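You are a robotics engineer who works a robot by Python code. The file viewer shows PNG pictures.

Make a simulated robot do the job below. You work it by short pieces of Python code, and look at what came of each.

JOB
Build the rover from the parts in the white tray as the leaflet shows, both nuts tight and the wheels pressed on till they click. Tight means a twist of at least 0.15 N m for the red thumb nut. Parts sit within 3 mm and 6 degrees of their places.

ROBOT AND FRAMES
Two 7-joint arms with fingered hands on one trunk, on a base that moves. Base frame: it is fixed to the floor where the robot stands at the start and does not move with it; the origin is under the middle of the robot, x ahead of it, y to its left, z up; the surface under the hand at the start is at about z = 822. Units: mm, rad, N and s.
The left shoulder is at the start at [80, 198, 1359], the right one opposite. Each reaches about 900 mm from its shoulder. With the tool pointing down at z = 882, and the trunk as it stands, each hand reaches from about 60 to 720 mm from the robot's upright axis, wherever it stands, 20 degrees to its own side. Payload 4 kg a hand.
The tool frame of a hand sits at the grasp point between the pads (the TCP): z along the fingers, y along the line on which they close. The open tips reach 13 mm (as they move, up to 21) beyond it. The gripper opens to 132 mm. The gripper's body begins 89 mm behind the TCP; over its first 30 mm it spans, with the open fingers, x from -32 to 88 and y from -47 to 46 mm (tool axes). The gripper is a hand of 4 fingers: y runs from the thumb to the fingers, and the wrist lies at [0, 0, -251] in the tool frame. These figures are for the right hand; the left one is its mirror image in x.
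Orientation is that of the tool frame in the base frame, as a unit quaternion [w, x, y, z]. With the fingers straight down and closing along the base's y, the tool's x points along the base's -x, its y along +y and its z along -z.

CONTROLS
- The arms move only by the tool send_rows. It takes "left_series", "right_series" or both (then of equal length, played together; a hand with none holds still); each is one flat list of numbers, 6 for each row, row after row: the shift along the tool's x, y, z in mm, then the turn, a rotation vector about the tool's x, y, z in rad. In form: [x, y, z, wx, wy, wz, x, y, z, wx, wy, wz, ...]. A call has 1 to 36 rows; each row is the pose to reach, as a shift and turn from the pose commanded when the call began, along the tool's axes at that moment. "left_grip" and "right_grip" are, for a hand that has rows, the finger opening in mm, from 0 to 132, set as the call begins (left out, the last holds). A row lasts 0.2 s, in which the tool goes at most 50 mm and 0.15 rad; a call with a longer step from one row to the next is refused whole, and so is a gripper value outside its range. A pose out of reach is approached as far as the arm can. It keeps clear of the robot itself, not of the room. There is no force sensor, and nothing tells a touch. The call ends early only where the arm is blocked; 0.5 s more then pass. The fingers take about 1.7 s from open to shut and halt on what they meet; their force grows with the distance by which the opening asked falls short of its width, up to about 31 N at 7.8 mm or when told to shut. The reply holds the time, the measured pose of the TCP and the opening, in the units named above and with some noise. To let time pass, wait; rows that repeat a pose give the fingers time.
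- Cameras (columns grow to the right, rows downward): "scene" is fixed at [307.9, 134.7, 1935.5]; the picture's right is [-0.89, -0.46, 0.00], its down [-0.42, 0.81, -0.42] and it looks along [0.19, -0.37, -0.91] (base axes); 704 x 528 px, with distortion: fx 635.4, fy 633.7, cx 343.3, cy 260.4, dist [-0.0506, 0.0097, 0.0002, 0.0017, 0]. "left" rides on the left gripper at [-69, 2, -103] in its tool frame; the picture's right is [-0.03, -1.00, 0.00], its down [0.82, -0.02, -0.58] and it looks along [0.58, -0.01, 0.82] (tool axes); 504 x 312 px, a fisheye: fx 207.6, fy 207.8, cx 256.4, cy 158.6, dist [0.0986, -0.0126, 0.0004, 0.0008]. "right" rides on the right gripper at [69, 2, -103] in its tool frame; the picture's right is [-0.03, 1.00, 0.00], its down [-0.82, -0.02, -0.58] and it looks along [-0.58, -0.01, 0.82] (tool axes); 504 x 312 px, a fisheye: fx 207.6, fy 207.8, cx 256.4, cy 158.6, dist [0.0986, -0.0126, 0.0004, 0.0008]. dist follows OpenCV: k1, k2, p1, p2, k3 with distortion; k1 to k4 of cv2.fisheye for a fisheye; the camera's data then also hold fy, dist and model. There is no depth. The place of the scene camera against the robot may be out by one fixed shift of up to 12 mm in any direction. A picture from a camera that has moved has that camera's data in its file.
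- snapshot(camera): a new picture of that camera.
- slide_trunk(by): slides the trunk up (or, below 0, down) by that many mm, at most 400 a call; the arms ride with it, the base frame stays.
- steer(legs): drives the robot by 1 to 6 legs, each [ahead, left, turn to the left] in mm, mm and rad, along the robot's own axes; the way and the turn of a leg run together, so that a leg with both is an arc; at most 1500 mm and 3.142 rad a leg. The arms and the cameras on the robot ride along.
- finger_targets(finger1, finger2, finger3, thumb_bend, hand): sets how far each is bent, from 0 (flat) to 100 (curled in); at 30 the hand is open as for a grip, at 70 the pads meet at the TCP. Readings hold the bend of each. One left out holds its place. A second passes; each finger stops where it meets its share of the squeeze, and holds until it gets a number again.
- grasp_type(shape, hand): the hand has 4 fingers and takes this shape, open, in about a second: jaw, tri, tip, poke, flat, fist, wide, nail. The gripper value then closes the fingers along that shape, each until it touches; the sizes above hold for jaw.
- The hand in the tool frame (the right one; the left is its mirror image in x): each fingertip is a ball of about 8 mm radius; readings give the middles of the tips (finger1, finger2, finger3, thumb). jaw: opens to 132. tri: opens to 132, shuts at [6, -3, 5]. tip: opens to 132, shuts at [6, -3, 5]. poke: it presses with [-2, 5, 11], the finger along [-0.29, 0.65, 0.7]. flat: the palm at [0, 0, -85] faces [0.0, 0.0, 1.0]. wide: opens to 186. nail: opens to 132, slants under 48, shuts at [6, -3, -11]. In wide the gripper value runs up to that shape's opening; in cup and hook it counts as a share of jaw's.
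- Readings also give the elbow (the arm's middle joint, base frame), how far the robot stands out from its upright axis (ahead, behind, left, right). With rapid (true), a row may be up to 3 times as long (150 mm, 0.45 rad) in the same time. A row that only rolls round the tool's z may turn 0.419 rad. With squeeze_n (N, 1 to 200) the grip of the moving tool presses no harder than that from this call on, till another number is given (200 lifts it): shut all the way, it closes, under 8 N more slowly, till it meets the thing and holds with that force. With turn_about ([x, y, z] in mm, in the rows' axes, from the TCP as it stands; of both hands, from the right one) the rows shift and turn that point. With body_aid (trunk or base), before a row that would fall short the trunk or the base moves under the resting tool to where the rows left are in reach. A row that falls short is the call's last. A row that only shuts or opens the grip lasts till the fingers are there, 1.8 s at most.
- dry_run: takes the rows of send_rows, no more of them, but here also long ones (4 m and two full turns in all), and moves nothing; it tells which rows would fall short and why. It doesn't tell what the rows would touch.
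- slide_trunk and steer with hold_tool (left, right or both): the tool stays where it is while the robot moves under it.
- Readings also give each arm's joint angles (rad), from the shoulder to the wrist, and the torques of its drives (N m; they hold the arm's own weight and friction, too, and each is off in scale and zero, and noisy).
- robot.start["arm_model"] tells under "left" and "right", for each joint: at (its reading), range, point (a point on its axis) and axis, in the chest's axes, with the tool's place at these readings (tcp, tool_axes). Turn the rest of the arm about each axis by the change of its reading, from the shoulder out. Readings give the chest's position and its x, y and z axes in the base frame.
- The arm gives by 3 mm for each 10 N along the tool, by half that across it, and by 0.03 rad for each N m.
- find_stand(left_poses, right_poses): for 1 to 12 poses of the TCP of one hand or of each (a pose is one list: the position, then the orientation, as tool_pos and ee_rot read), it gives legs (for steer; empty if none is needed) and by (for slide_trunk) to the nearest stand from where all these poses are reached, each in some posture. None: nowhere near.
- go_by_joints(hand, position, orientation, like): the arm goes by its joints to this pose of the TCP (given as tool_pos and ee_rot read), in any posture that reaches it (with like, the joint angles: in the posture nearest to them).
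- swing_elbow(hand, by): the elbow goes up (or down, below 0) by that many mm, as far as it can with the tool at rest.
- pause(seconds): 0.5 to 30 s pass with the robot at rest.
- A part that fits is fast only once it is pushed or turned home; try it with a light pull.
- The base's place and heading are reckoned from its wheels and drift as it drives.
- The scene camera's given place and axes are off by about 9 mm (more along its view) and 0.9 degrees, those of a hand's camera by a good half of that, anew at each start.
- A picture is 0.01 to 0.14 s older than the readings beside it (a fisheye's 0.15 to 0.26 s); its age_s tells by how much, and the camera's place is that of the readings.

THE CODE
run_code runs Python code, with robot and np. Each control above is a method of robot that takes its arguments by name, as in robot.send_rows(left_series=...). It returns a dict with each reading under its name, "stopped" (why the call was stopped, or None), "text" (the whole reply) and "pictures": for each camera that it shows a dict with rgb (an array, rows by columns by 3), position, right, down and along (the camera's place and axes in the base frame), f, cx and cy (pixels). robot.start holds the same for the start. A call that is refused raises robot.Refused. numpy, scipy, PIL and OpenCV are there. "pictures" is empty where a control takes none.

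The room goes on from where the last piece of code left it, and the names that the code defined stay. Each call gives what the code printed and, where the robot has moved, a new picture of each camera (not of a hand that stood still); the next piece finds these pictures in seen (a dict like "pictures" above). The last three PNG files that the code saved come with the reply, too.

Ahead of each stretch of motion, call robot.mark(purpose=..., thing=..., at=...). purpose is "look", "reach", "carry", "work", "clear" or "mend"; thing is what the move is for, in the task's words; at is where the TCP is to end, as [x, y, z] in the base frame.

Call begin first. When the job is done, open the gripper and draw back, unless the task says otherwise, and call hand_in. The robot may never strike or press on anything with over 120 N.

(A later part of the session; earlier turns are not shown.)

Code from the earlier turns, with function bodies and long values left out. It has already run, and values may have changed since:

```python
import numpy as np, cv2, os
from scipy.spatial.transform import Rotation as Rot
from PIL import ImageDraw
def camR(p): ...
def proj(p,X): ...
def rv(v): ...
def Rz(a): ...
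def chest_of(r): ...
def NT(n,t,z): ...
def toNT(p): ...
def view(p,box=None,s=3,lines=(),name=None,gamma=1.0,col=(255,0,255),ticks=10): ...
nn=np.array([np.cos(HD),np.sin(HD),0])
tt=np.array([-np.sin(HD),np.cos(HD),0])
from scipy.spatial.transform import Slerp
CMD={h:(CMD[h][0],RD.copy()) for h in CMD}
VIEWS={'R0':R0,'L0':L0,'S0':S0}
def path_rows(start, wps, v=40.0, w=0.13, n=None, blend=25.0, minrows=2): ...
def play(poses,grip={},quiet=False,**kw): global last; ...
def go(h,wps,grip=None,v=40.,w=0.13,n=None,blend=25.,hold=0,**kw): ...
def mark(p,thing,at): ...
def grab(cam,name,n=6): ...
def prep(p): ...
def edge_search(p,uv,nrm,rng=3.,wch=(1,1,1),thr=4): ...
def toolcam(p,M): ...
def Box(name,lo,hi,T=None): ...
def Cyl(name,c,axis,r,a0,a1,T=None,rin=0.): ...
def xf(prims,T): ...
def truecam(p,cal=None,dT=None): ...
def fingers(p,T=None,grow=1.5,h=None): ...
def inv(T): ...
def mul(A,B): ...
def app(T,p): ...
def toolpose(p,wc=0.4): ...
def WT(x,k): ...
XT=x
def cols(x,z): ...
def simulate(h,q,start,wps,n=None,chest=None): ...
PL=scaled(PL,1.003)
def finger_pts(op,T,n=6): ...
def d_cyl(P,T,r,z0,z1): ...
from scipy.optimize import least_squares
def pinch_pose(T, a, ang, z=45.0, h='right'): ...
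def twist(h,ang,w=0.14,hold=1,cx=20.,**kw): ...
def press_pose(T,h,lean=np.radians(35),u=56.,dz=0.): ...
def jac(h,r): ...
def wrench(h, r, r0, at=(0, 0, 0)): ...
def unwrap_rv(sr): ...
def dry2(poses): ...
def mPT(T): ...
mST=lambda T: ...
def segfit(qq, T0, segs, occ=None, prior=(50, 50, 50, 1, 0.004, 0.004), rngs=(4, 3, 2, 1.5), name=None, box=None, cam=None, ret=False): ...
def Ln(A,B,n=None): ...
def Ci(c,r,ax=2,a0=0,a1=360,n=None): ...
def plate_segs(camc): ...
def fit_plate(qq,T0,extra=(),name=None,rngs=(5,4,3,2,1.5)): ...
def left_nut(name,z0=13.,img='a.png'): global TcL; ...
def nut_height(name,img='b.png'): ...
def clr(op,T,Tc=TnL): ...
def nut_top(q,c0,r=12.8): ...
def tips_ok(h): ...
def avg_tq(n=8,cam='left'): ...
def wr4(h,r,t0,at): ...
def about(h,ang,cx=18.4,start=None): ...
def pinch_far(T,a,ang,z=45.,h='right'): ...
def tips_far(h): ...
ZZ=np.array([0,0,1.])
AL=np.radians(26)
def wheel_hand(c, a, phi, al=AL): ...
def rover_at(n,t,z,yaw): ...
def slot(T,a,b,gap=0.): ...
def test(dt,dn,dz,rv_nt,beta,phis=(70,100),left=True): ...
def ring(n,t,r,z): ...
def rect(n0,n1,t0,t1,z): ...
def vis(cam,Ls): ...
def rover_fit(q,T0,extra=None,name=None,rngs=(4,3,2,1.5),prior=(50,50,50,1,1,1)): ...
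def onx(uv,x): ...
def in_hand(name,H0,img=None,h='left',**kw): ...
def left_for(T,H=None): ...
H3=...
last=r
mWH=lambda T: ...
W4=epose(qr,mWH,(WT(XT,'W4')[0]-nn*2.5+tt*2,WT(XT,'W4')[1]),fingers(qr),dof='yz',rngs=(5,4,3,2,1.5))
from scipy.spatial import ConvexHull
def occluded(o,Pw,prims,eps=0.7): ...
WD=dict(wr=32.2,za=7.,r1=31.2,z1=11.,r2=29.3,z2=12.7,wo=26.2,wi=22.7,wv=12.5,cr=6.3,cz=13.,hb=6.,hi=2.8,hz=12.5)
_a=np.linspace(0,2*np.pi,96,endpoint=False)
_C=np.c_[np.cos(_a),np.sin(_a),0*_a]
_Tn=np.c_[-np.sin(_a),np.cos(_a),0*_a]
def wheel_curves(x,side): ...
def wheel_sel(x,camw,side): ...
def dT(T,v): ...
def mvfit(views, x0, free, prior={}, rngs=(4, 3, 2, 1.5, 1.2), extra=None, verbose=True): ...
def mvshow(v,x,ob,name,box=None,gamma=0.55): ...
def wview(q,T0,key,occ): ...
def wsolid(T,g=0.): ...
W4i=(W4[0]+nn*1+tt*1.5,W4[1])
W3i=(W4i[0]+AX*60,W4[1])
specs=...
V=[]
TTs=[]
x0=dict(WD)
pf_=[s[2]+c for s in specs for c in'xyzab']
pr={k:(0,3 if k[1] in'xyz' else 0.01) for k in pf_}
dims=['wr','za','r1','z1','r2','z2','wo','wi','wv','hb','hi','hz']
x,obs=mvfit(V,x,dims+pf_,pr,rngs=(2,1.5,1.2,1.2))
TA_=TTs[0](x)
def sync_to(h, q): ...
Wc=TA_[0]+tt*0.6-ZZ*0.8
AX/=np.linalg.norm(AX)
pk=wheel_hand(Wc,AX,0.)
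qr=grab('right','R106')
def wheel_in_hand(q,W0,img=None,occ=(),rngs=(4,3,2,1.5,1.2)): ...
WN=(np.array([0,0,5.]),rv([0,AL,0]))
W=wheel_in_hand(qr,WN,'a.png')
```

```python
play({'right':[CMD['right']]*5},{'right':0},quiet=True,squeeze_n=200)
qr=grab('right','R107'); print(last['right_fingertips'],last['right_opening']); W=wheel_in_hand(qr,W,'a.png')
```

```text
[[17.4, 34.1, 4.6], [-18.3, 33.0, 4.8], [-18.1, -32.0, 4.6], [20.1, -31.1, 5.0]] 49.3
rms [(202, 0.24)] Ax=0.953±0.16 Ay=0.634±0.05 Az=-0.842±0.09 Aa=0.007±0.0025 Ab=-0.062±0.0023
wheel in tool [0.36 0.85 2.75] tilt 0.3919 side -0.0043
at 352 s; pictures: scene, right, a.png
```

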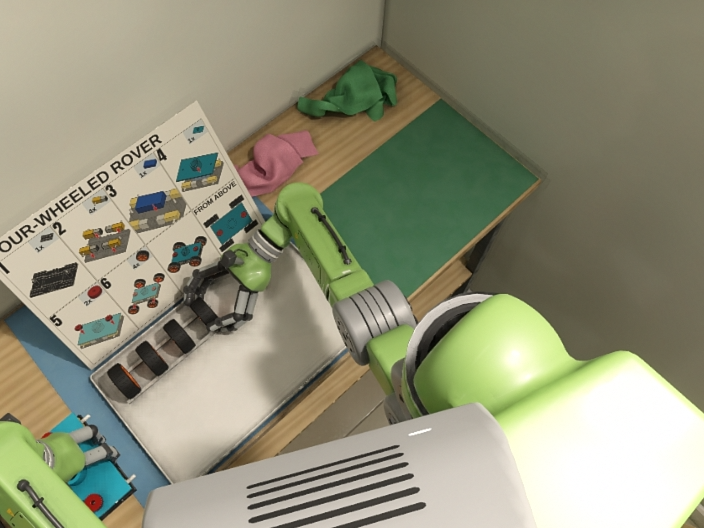

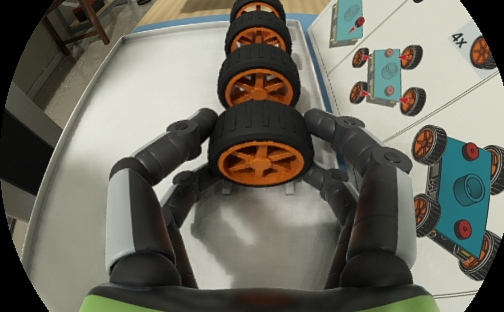

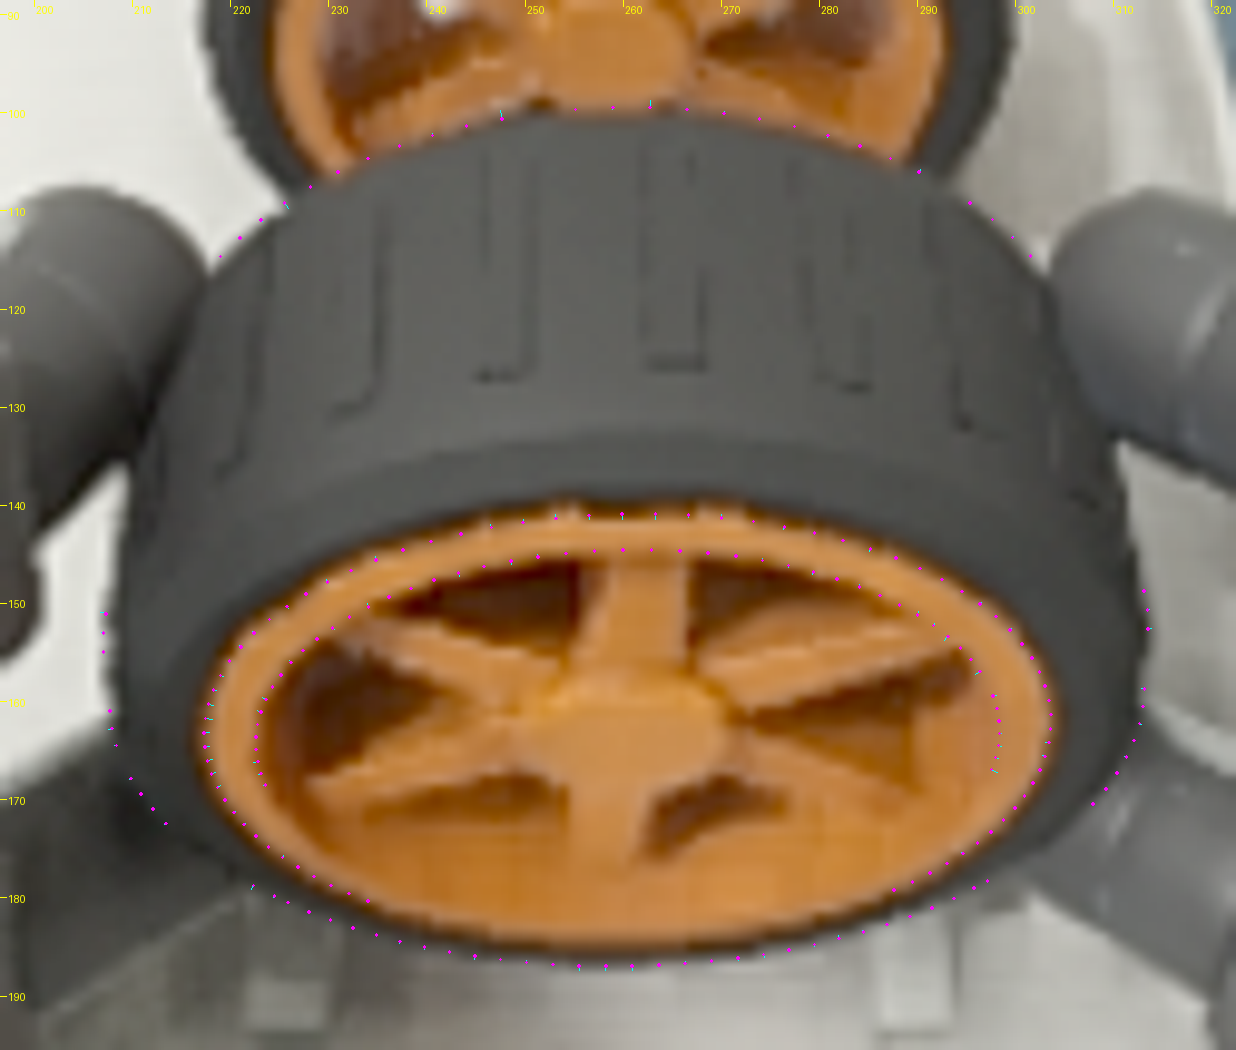

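```python
Hc=H3
def rover_now(): return mul(CMD['left'],Hc)
def wheel_goal(T,a,b,gap,phi,W):
    c,ax=slot(T,a,b,gap); up=T[1][:,2]; side=np.cross(up,ax); cd=up*np.cos(phi)+side*np.sin(phi)
    Ww=(W[0],cols(np.array([1.,0,0])-W[1][:,2]*W[1][0,2],W[1][:,2]))
    return mul((c,cols(cd,ax)),inv(Ww))
RACK={k:(Wc+AX*60*i,cols(ZZ,AX)) for i,k in enumerate(['W4','W3','W2','W1'])}
def hand_pts(op,T,h):
    sx=1 if h=='right' else -1
    return finger_pts(op,T)+[(app(T,np.array(p_,float)),r_) for p_,r_ in[((sx*69,0,-108),24),((0,22,-110),32),((0,-22,-110),32),((0,0,-160),45),((0,0,-205),45),((0,0,-251),55)]]
def check(ps,W,left,op=49,TL=None):
    TL=TL or CMD['left']; lp=hand_pts(86,TL,'left'); LP=np.array([p for p,r in lp]); LR=np.array([r for p,r in lp]); o1=[];o2=[];o3=[]
    for T in ps:
        pts=hand_pts(op,T,'right'); wp=[]
        if W is not None:
            Tw=mul(T,W); wp=[(app(Tw,np.array([22*np.cos(a),22*np.sin(a),z])),10.5) for a in np.linspace(0,6.28,16) for z in(-2,2)]
        o1.append(min([d_cyl(p,RACK[k],32.5,-13,13)-r for p,r in pts+wp for k in left]+[999]))
        o2.append(min((np.linalg.norm(LP-p,axis=1)-LR-r).min() for p,r in pts)); o3.append(min(p[2]-r for p,r in pts))
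    print('rack',np.round(o1).astype(int).tolist()); print('left hand',np.round(o2).astype(int).tolist()); print('lowest',np.round(o3).astype(int).tolist())
T=rover_now(); print(toNT(T[0]).round(1),toNT(T[1][:,0]).round(3),toNT(T[1][:,2]).round(3))
so=wheel_goal(T,-1,1,45,np.radians(70),W); fin=wheel_goal(T,-1,1,0,np.radians(70),W); P,R=CMD['right']
mid=Slerp([0,1],Rot.from_matrix([R,so[1]]))(0.35).as_matrix()
wps=[(P+ZZ*50,R),(NT(645,205,945),mid),so]
ps=path_rows(CMD['right'],wps,v=28,w=0.11,blend=25); check(ps+[fin],W,['W3','W2','W1'])
qs,e,m_=simulate('right',last['right_joint angles'],CMD['right'],wps+[fin],chest=chest_of(last)); print(qs[-1].round(2),e,m_.round(2),toNT(so[0]))
dry2({'right':ps+path_rows(so,[fin,(fin[0]+tt*15,fin[1])])});
```

```text
[583.7 462.  920.5] [-1.    -0.004  0.016] [0.016 0.009 1.   ]
rack [31, 36, 33, 22, 15, 20, 27, 27, 26, 25, 21, 21, 14, 11, 10, 19]
left hand [242, 237, 228, 213, 197, 181, 165, 146, 128, 110, 92, 74, 58, 46, 43, 20]
lowest [841, 862, 883, 891, 896, 902, 904, 901, 896, 892, 888, 884, 879, 876, 876, 875]
[-0.34 -0.45  0.83  1.07  1.76 -1.01 -1.01] 0.001123322835218842 [1.53 0.57 0.41 0.24 1.04 0.72 2.  ] [645.71585045 348.8510095  935.01015825]
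every row is in reach
at 352 s; pictures: scene
```

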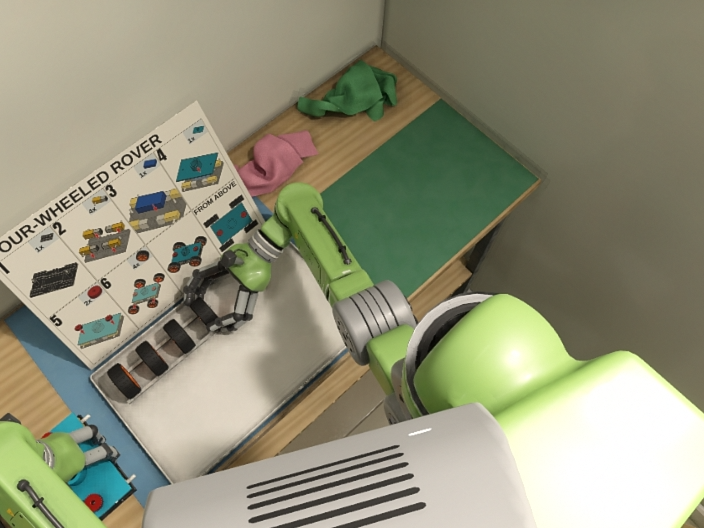

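```python
TBc=rover_at(578,462,931,np.pi); endL=left_for(TBc)
so=wheel_goal(TBc,-1,1,45,np.radians(70),W)
wps=[(P+ZZ*50,R),(NT(642,205,950),mid),so]
ps=path_rows(CMD['right'],wps,v=28,w=0.11,blend=25); check(ps,W,['W3','W2','W1'],TL=endL)
mark('carry','wheel',so[0])
play({'right':ps+[ps[-1]]*2,'left':path_rows(CMD['left'],[endL],n=8)})
qr=grab('right','R108'); ql=grab('left','L108'); FREE=dict(last)
W=wheel_in_hand(qr,W)
view(qr,(150,20,370,200),6,name='a.png',gamma=0.6); view(ql,(330,0,504,140),8,name='b.png',gamma=0.6)
```

```text
rack [32, 36, 33, 22, 17, 26, 33, 34, 34, 34, 30, 30, 24, 23, 22]
left hand [245, 240, 230, 214, 197, 181, 164, 146, 127, 110, 92, 74, 58, 47, 43]
lowest [841, 862, 884, 892, 899, 906, 910, 907, 903, 899, 896, 892, 888, 886, 885]
right NT [639.7 348.8 945.2] err [ 0.4  0.2 -0.2] rot [0.003 0.003 0.   ] open 48.7 q [-0.2  -0.59  0.96  1.07  1.82 -1.17 -1.  ]
left NT [577.6 457.8 953.1] err [ 0.4 -1.  -1. ] rot [-0.002  0.001  0.003] open 83.0 q [ 0.04 -0.87  1.65  1.14  0.97 -2.45  2.49]
t 356.5 stopped None chest z 1336.0
rms [(200, 0.24)] Ax=-0.397±0.15 Ay=0.041±0.048 Az=0.037±0.096 Aa=-0.005±0.0026 Ab=-0.031±0.0023
wheel in tool [0.01 0.89 2.93] tilt 0.3606 side 0.0008
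at 357 s; pictures: scene, right, left, a.png, b.png
```

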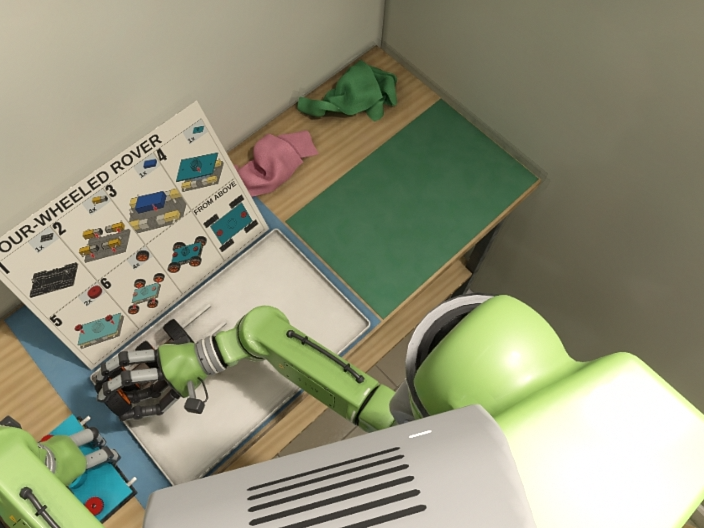

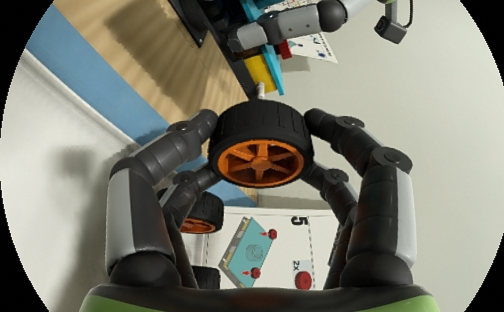

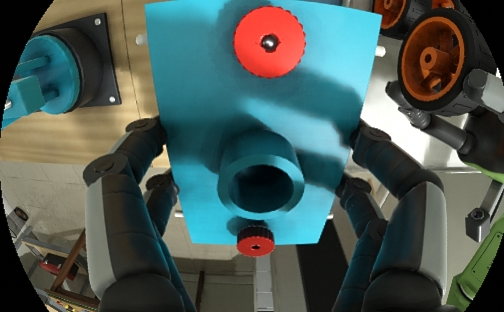

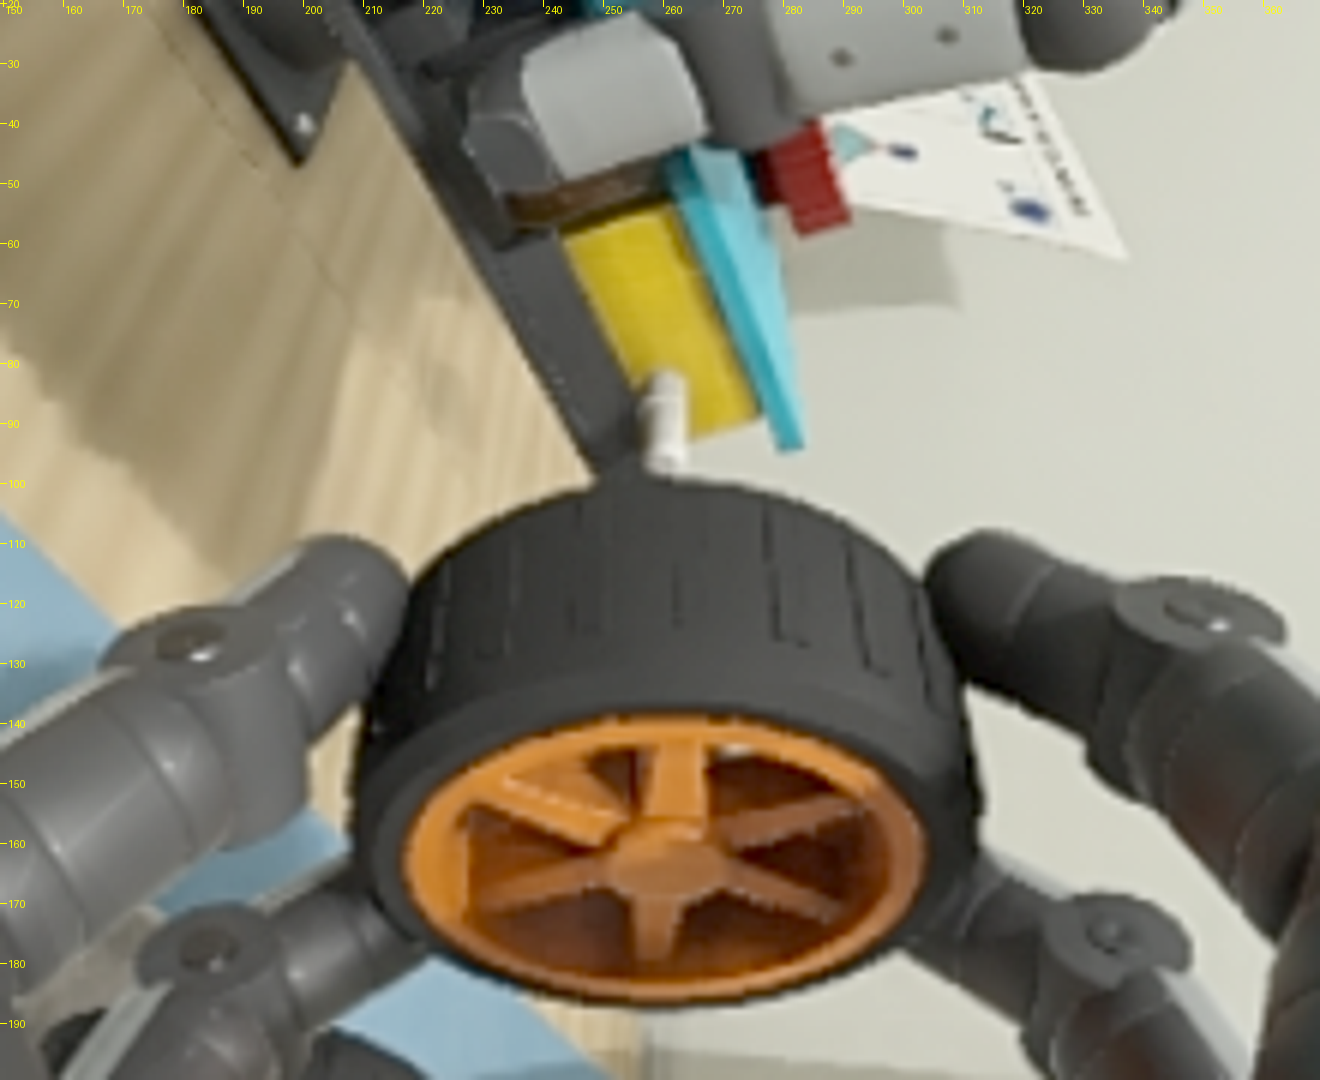

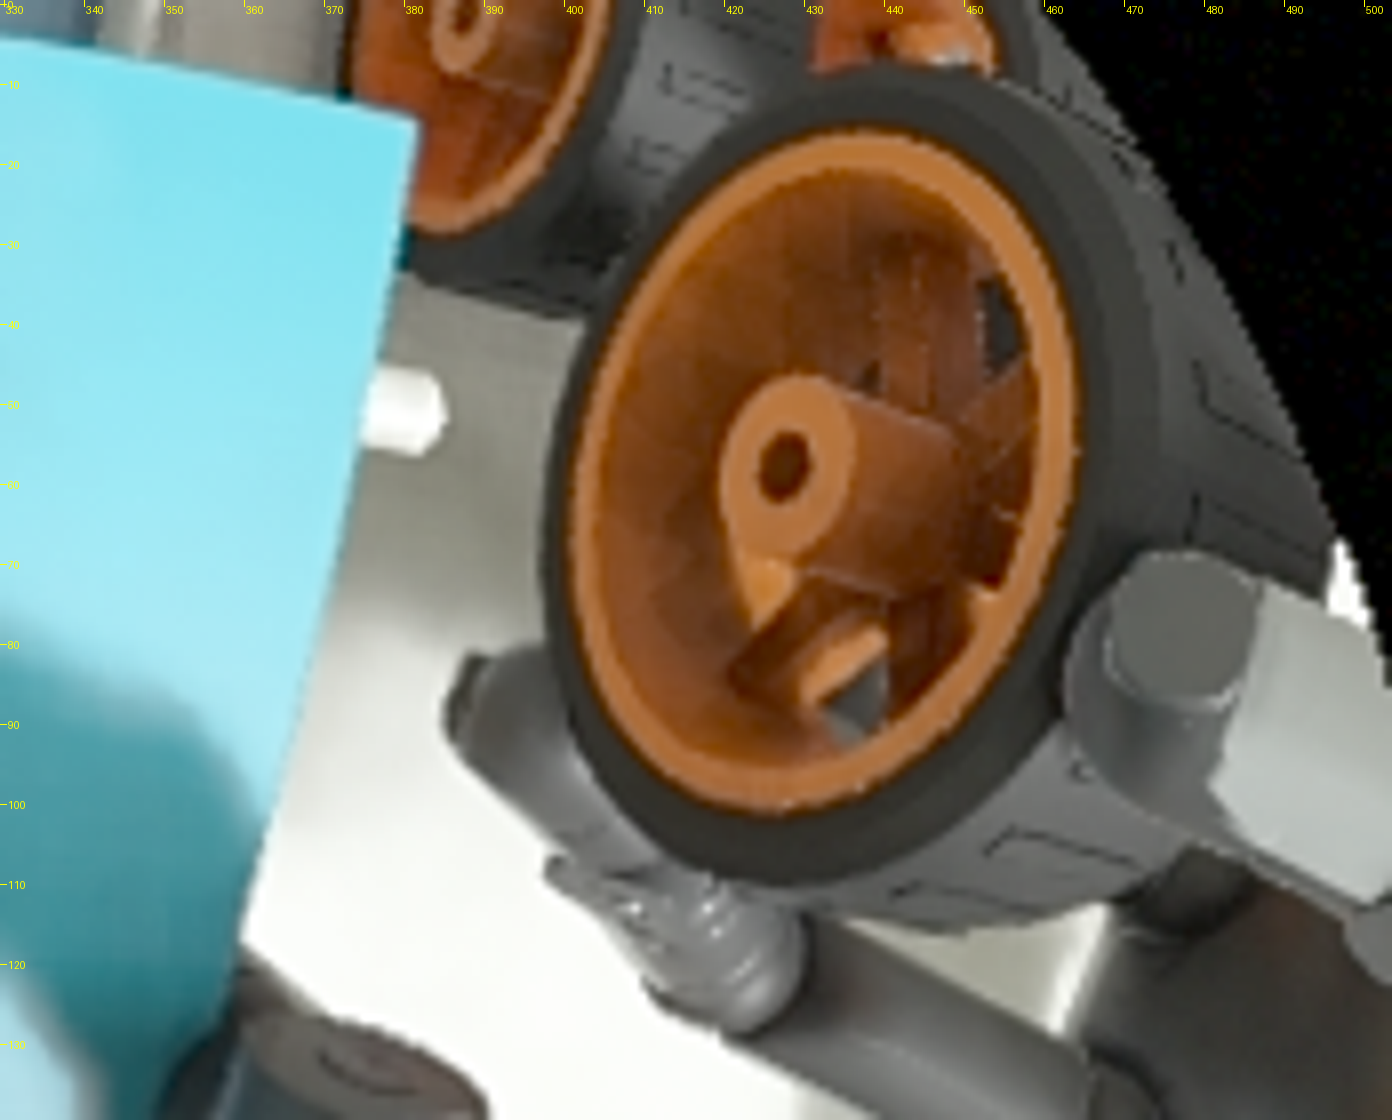

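```python
print(PL)
def polys(segs): return np.concatenate(segs),np.concatenate([np.gradient(s_,axis=0) for s_ in segs])
def shaft_frame(x,a,b): return (np.array([a*62.3+x['su'],b*47.4+b*x['sv'],15+x['sz']]),Rz(x['sa'])@cols([0,0,1],[0,b,0]))   # z out along the shaft
def shaft_curves(x,a,b,camc):
    S=shaft_frame(x,a,b); c=app(inv(S),camc); az=np.arctan2(c[1],c[0]); segs=[]
    for r,z0,z1,n in((x['sr1'],0.8,5.4,5),(x['srr'],7.,14.2,8)):
        d=np.arccos(r/np.hypot(c[0],c[1]))
        for s_ in(1,-1): e=np.array([r*np.cos(az+s_*d),r*np.sin(az+s_*d),0]); segs.append(Ln(e+[0,0,z0],e+[0,0,z1],n))
    mid=np.degrees(az)+(0 if c[2]<15.5 else 180); segs.append(Ci((0,0,15.5),x['srt'],2,mid-35,mid+35,5))
    return [s_@S[1].T+S[0] for s_ in segs]
def rover_side_curves(x,a,b,camc):
    L,W_=PL['pL'],PL['pW']; s=[Ln((-L+2,b*W_,30.8),(L-2,b*W_,30.8),70),Ln((-L+2,b*W_,26.8),(L-2,b*W_,26.8),70),Ln((-L+2,b*(50.45+x['cv']),x['cz0']),(L-2,b*(50.45+x['cv']),x['cz0']),70)]
    for e in(1,-1):
        if camc[2]>36 or e*camc[0]>L: s.append(Ln((e*L,-W_+2,30.8),(e*L,W_-2,30.8),40))
        if e*camc[0]>L: s+=[Ln((e*L,-W_+2,26.8),(e*L,W_-2,26.8),40),Ln((e*L,-W_+2,x['cz0']),(e*L,W_-2,x['cz0']),40)]
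        s.append(Ln((e*L,b*W_,27.3),(e*L,b*W_,30.3),3))
    s.append(Ln((a*38,b*50.3,11.),(a*74,b*50.3,11.),18))
    return s
def rover_solid(ws=()):
    o=[Box('pl',(-77.5,-49.8,27.1),(77.5,49.8,30.5)),Box('ch',(-77,-47,0.3),(77,47,26)),Cyl('k',(0,0,0),2,19.3,30,53.2,rin=15)]+[Cyl('n',(s_*60,0,0),2,13.5,31,45.5) for s_ in(1,-1)]
    for a,b in ws: o+=[Cyl('w',(a*62.3,0,15),1,33.5,*sorted((b*52.5,b*79.5)))]
    return o
def align(ql,qr,a,b,H,W,ws=(),imgs=('a.png','b.png'),rngs=(4,3,2,1.5,1.2),sh=None,useR=True):
    TtL,TtR=toolpose(ql),toolpose(qr); Tch=rover_fit(ql,mul(TtL,H),xf(rover_solid(ws)[3:],mul(TtL,H))+fingers(ql,grow=0) if False else None,rngs=(3,2,1.5)); I=inv(Tch)
    cl,cr=truecam(ql),truecam(qr); prep(cl); prep(cr)
    CL=mul(I,(np.array(cl['position']),camR(cl))); CR=mul(I,(np.array(cr['position']),camR(cr))); W0=mul(I,mul(TtR,W)); WinR=mul(inv(CR),W0)
    g=lambda x,k:[x[k+c] for c in'xyzabc']
    fL=lambda x:dT(CL,g(x,'L'))
    def fW(x): return dT(W0,[x['W'+c] for c in'xyzab']+[0])
    def fR(x): return mul(dT(fW(x),g(x,'R')),inv(WinR))
    camL=lambda x:toolcam(cl,fL(x)); camRr=lambda x:toolcam(cr,fR(x))
    def occs(x):
        TL=mul(fL(x),mul(inv((np.array(cl['position']),camR(cl))),TtL)); TR=mul(fR(x),mul(inv((np.array(cr['position']),camR(cr))),TtR))
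        return fingers(ql,T=TL,grow=0.7,h='left')+fingers(qr,T=TR,grow=0.7,h='right')
    def mk(cf,side,rc,c0):
        def pf(x):
            P1,T1=polys(rc(x)+shaft_curves(x,a,b,c0)); T=fW(x); P2,T2=wheel_curves(x,side); return np.r_[P1,P2@T[1].T+T[0]],np.r_[T1,T2@T[1].T]
        def mf(x,cam,P):
            o=np.array(cam['position']); T=fW(x); m2=wheel_sel(x,app(inv(T),o),side); n1=len(P)-len(m2); m=np.r_[np.ones(n1,bool),m2]
            m&=~occluded(o,P,occs(x),eps=-3)&~occluded(o,P,rover_solid(ws),eps=2.5); m[:n1]&=~occluded(o,P[:n1],xf([Cyl('w',(0,0,0),2,32.8,-12.3,12.3)],T))
            return m
        return (cf,pf,mf)
    sL=plate_segs(CL[0]); V=[mk(camL,1,lambda x:sL,CL[0]),mk(camRr,-1,lambda x:rover_side_curves(x,a,b,CR[0]),CR[0])]
    x0=dict(WD); x0.update({k+c:0. for k in'LRW' for c in'xyzabc'}); x0.update(su=0,sv=0,sz=0,sa=0,srr=2.75,sr1=3.15,srt=2.3,cv=0,cz0=0); x0.update(sh or {})
    free=['L'+c for c in'xyzabc']+['W'+c for c in'xyzab']+['R'+c for c in'xyzabc']+['su','sv','sz','sa','cv','cz0','srr','sr1','wo','wi','wv','hz']
    pr=dict(su=(0,0.7),sv=(0,0.7),sz=(0,0.5),sa=(0,0.012),cv=(0,0.5),cz0=(0,0.4),srr=(2.75,0.2),sr1=(3.15,0.2),wo=(WD['wo'],0.15),wi=(WD['wi'],0.15),wv=(WD['wv'],0.15),hz=(WD['hz'],0.2),Rc=(0,0.03),Wa=(0,0.05),Wb=(0,0.05),Wx=(0,5),Wy=(0,5),Wz=(0,5))
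    x,obs=mvfit(V[:1],x0,['W'+c for c in'xyzab'],pr,rngs=(6,4,3),verbose=False)
    x,obs=mvfit(V,x,free,pr,rngs=rngs)
    for v,ob,nm in zip(V,obs,imgs or ()): mvshow(v,x,ob,nm)
    S=shaft_frame(x,a,b); Tw=fW(x); bore=app(Tw,np.array([0,0,x['hz']])); tip=app(S,np.array([0,0,15.5])); d=bore-tip; ax=S[1][:,2]; lat=d-ax*(d@ax)
    print('bore from shaft tip: along %.2f, aside u %.2f z %.2f; wheel axis error u %.4f z %.4f (shaft yaw %.4f)'%(d@ax,lat[0],lat[2],Tw[1][0,2],Tw[1][2,2],x['sa']))
    TL=mul(fL(x),mul(inv((np.array(cl['position']),camR(cl))),TtL)); TR=mul(fR(x),mul(inv((np.array(cr['position']),camR(cr))),TtR))
    return dict(x=x,S=S,W=Tw,TL=TL,TR=TR,H=inv(TL),Win=mul(inv(TR),Tw),Tch=Tch,kin=mul(I,TtR),V=V,obs=obs)
A1=align(ql,qr,-1,1,Hc,W); print('right tool by pictures minus by joints',(A1['TR'][0]-A1['kin'][0]).round(2),Rot.from_matrix(A1['TR'][1]@A1['kin'][1].T).as_rotvec().round(4))
```

```text
{'pL': np.float64(77.85768047387269), 'pW': np.float64(50.09858304551144), 'pT': np.float64(3.97493105164136), 'hr': np.float64(3.3598657644348524), 'kr': np.float64(19.800420152106796), 'ki': np.float64(14.64675182824407), 'kh': np.float64(26.77627297081891)}
segfit n 283 rms 0.30 [ 0.1726  0.019   0.1371 -0.0011  0.0018 -0.0049]
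rms [(477, 0.26), (311, 0.25)] Lx=0.010±0.16 Ly=-0.055±0.1 Lz=0.079±0.068 La=-0.000±0.00084 Lb=0.000±0.0014 Lc=-0.001±0.00079 Wx=-1.356±0.11 Wy=-0.740±0.2 Wz=-1.397±0.17 Wa=-0.002±0.0031 Wb=0.001±0.0031 Rx=-0.068±0.17 Ry=-0.052±0.049 Rz=0.033±0.13 Ra=0.006±0.0021 Rb=-0.003±0.0026 Rc=-0.012±0.0021 su=0.639±0.18 sv=1.049±0.21 sz=0.328±0.17 sa=-0.002±0.012 cv=-0.315±0.46 cz0=0.559±0.19 srr=2.705±0.085 sr1=3.087±0.15 wo=25.725±0.042 wi=22.781±0.05 wv=12.360±0.082 hz=13.084±0.1
bore from shaft tip: along 34.11, aside u -2.45 z -1.83; wheel axis error u -0.0334 z 0.0022 (shaft yaw -0.0016)
right tool by pictures minus by joints [-1.03  1.4  -1.23] [ 0.0047  0.0118 -0.0012]
at 357 s; pictures: a.png, b.png
```

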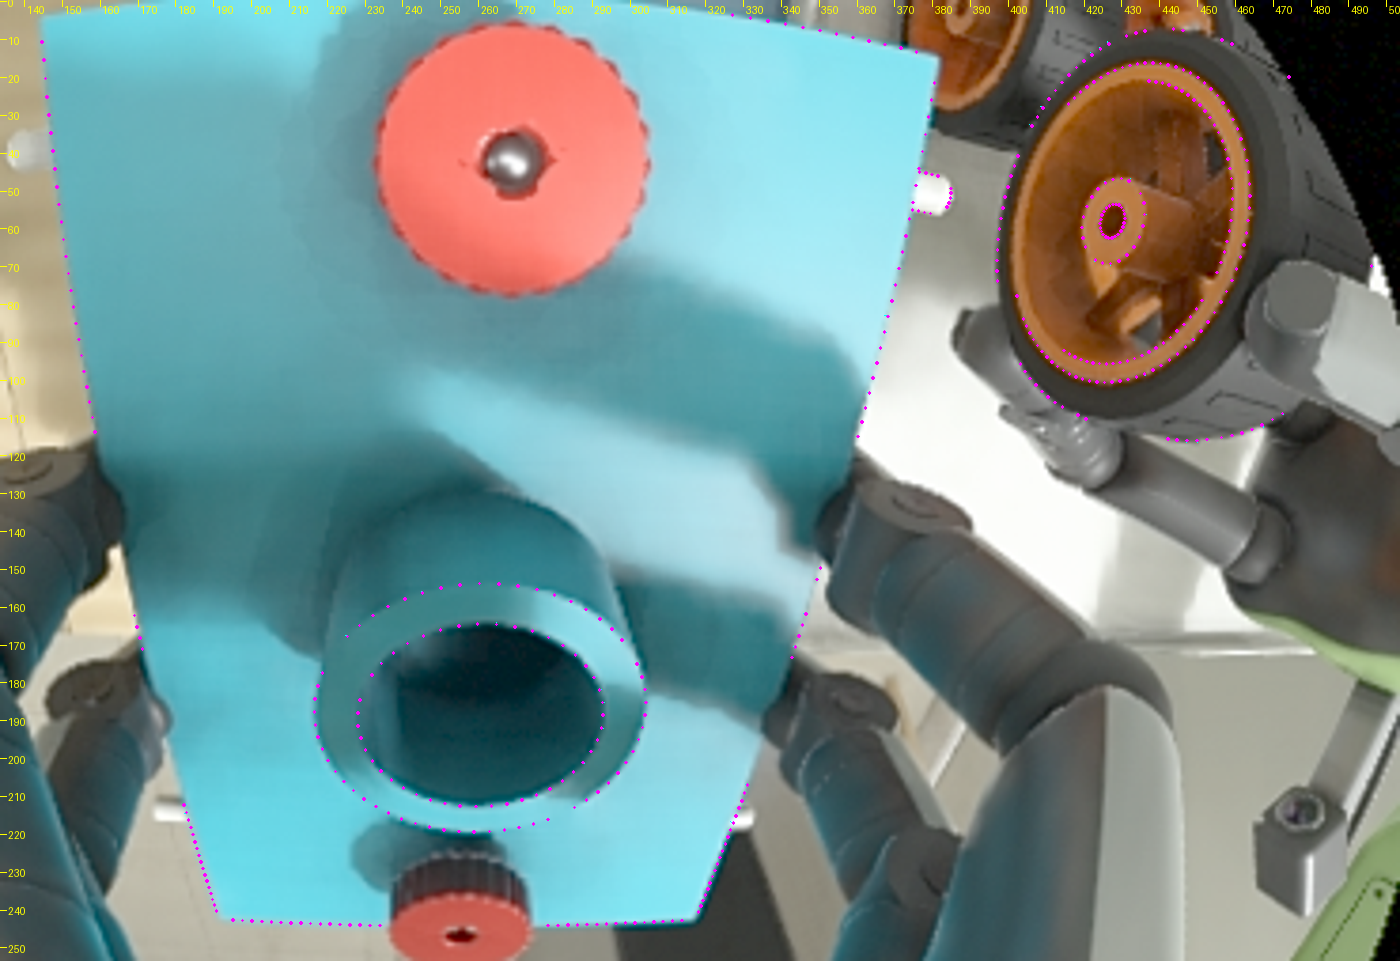

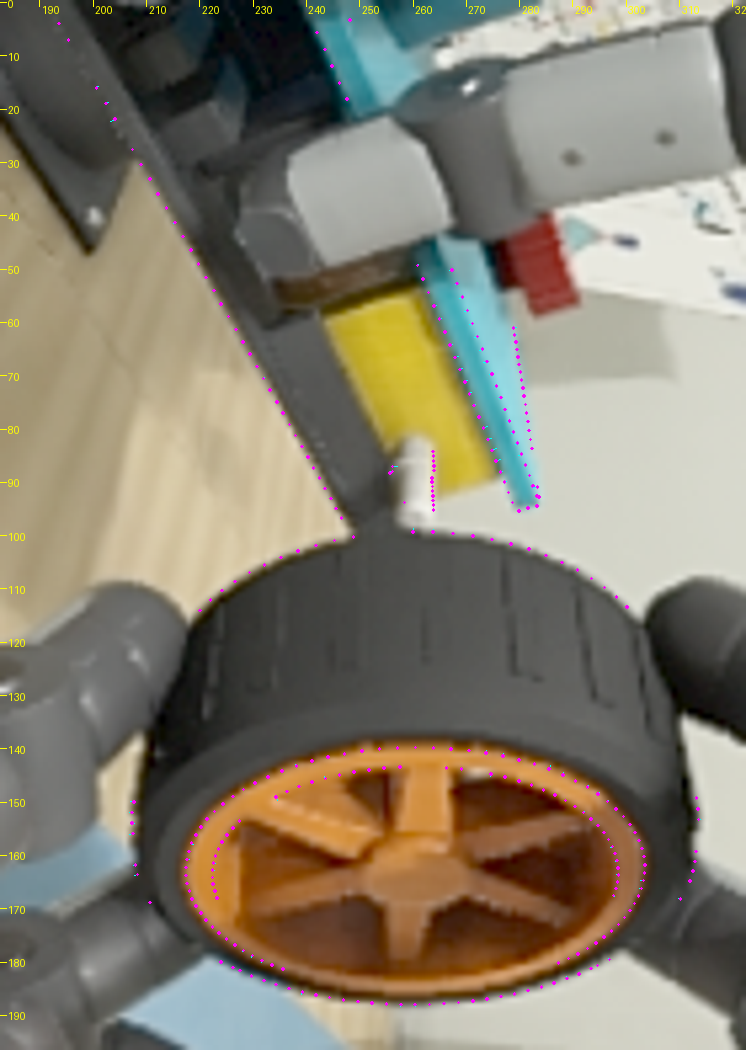

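```python
x=A1['x']; v=A1['V'][1]; cam=v[0](x)
view(cam,(245,72,285,105),30,name='a.png',gamma=0.8,ticks=5,lines=shaft_curves(x,-1,1,np.array(cam['position']))+[(np.array([app(A1['W'],np.array([0,0,z])) for z in(13,40,70)]),(0,255,0))])
P_=v[1](x)[0]; m=v[2](x,cam,P_); n0=len(np.concatenate(rover_side_curves(x,-1,1,np.array(cam['position'])))); print(m[n0:n0+31].astype(int)); print([i-n0 for i in A1['obs'][1][0] if n0<=i<n0+31])
```

```text
[1 1 1 1 1 1 1 1 1 1 1 1 1 1 1 1 1 1 1 1 1 1 1 1 1 1 0 0 0 0 0]
[np.int64(3), np.int64(4), np.int64(5), np.int64(6), np.int64(7), np.int64(8), np.int64(9), np.int64(18), np.int64(19), np.int64(20), np.int64(21), np.int64(22), np.int64(23), np.int64(24), np.int64(25)]
at 357 s; pictures: a.png
```

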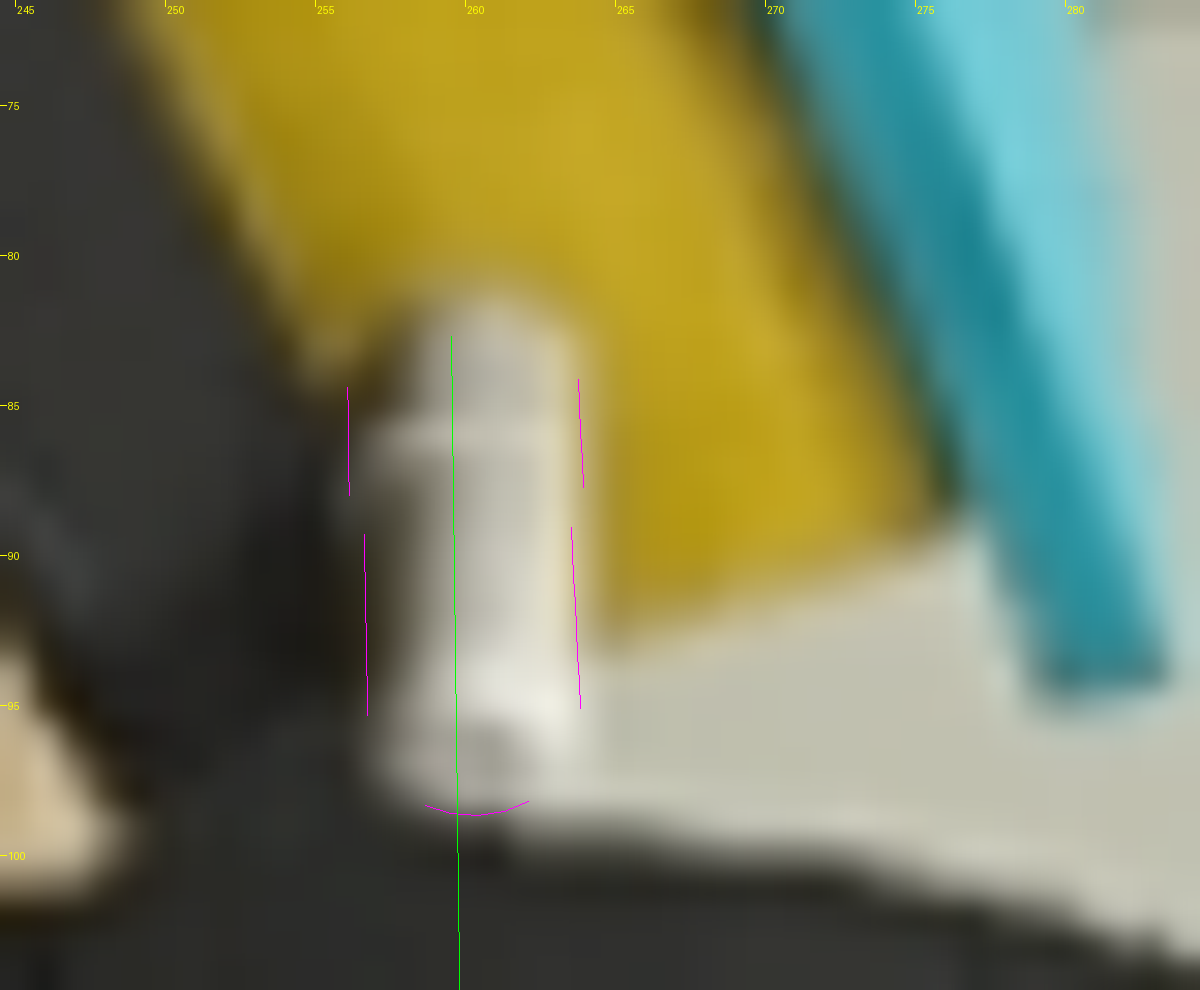

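```python
def aim(A,gap,off=(0,0)):
    S=A['S']; ax=S[1][:,2]; Tw=A['W']; w=np.cross(Tw[1][:,2],-ax); Rn=rv(w)@Tw[1]
    c=app(S,np.array([0,0,15.5+gap+A['x']['hz']]))+np.array([off[0],0,off[1]])
    Tg=mul((c,Rn),inv(A['Win'])); return mul(CMD['right'],mul(inv(A['TR']),Tg))
g=aim(A1,4.); mark('carry','wheel',g[0])
go('right',g,v=12,hold=2,quiet=True)
qr=grab('right','R109'); ql=grab('left','L109'); FREE=dict(last)
W=wheel_in_hand(qr,A1['Win']); shf={k:A1['x'][k] for k in('su','sv','sz','cz0','cv','srr','sr1')}
A2=align(ql,qr,-1,1,A1['H'],W,sh=shf); print('right tool by pictures minus by joints',(A2['TR'][0]-A2['kin'][0]).round(2),Rot.from_matrix(A2['TR'][1]@A2['kin'][1].T).as_rotvec().round(4))
view(ql,(355,25,425,85),16,name='c.png',gamma=0.7)
```

```text
rms [(199, 0.25)] Ax=-0.038±0.15 Ay=-0.079±0.048 Az=0.041±0.1 Aa=0.006±0.0026 Ab=-0.007±0.0023
wheel in tool [0.04 0.86 2.93] tilt 0.3571 side -0.0002
segfit n 282 rms 0.31 [ 0.0256  0.006  -0.0587  0.0005 -0.0004 -0.0003]
rms [(442, 0.25), (255, 0.26)] Lx=-0.041±0.16 Ly=-0.041±0.098 Lz=0.090±0.067 La=-0.000±0.00082 Lb=0.001±0.0014 Lc=-0.001±0.00078 Wx=-1.519±0.088 Wy=-0.358±0.16 Wz=-1.569±0.14 Wa=0.002±0.0035 Wb=0.003±0.0029 Rx=0.016±0.18 Ry=-0.057±0.049 Rz=-0.034±0.14 Ra=0.005±0.0024 Rb=-0.000±0.0029 Rc=-0.012±0.0024 su=0.572±0.19 sv=0.941±0.33 sz=0.326±0.45 sa=-0.002±0.012 cv=-0.464±0.44 cz0=0.639±0.23 srr=2.779±0.098 sr1=3.150±0.2 wo=25.725±0.043 wi=22.799±0.05 wv=12.443±0.084 hz=13.156±0.1
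bore from shaft tip: along 4.37, aside u 0.00 z -0.41; wheel axis error u -0.0034 z -0.0072 (shaft yaw -0.0021)
right tool by pictures minus by joints [-1.27  1.63 -0.9 ] [0.0057 0.0119 0.0054]
at 358 s; pictures: scene, right, a.png, b.png, c.png
```

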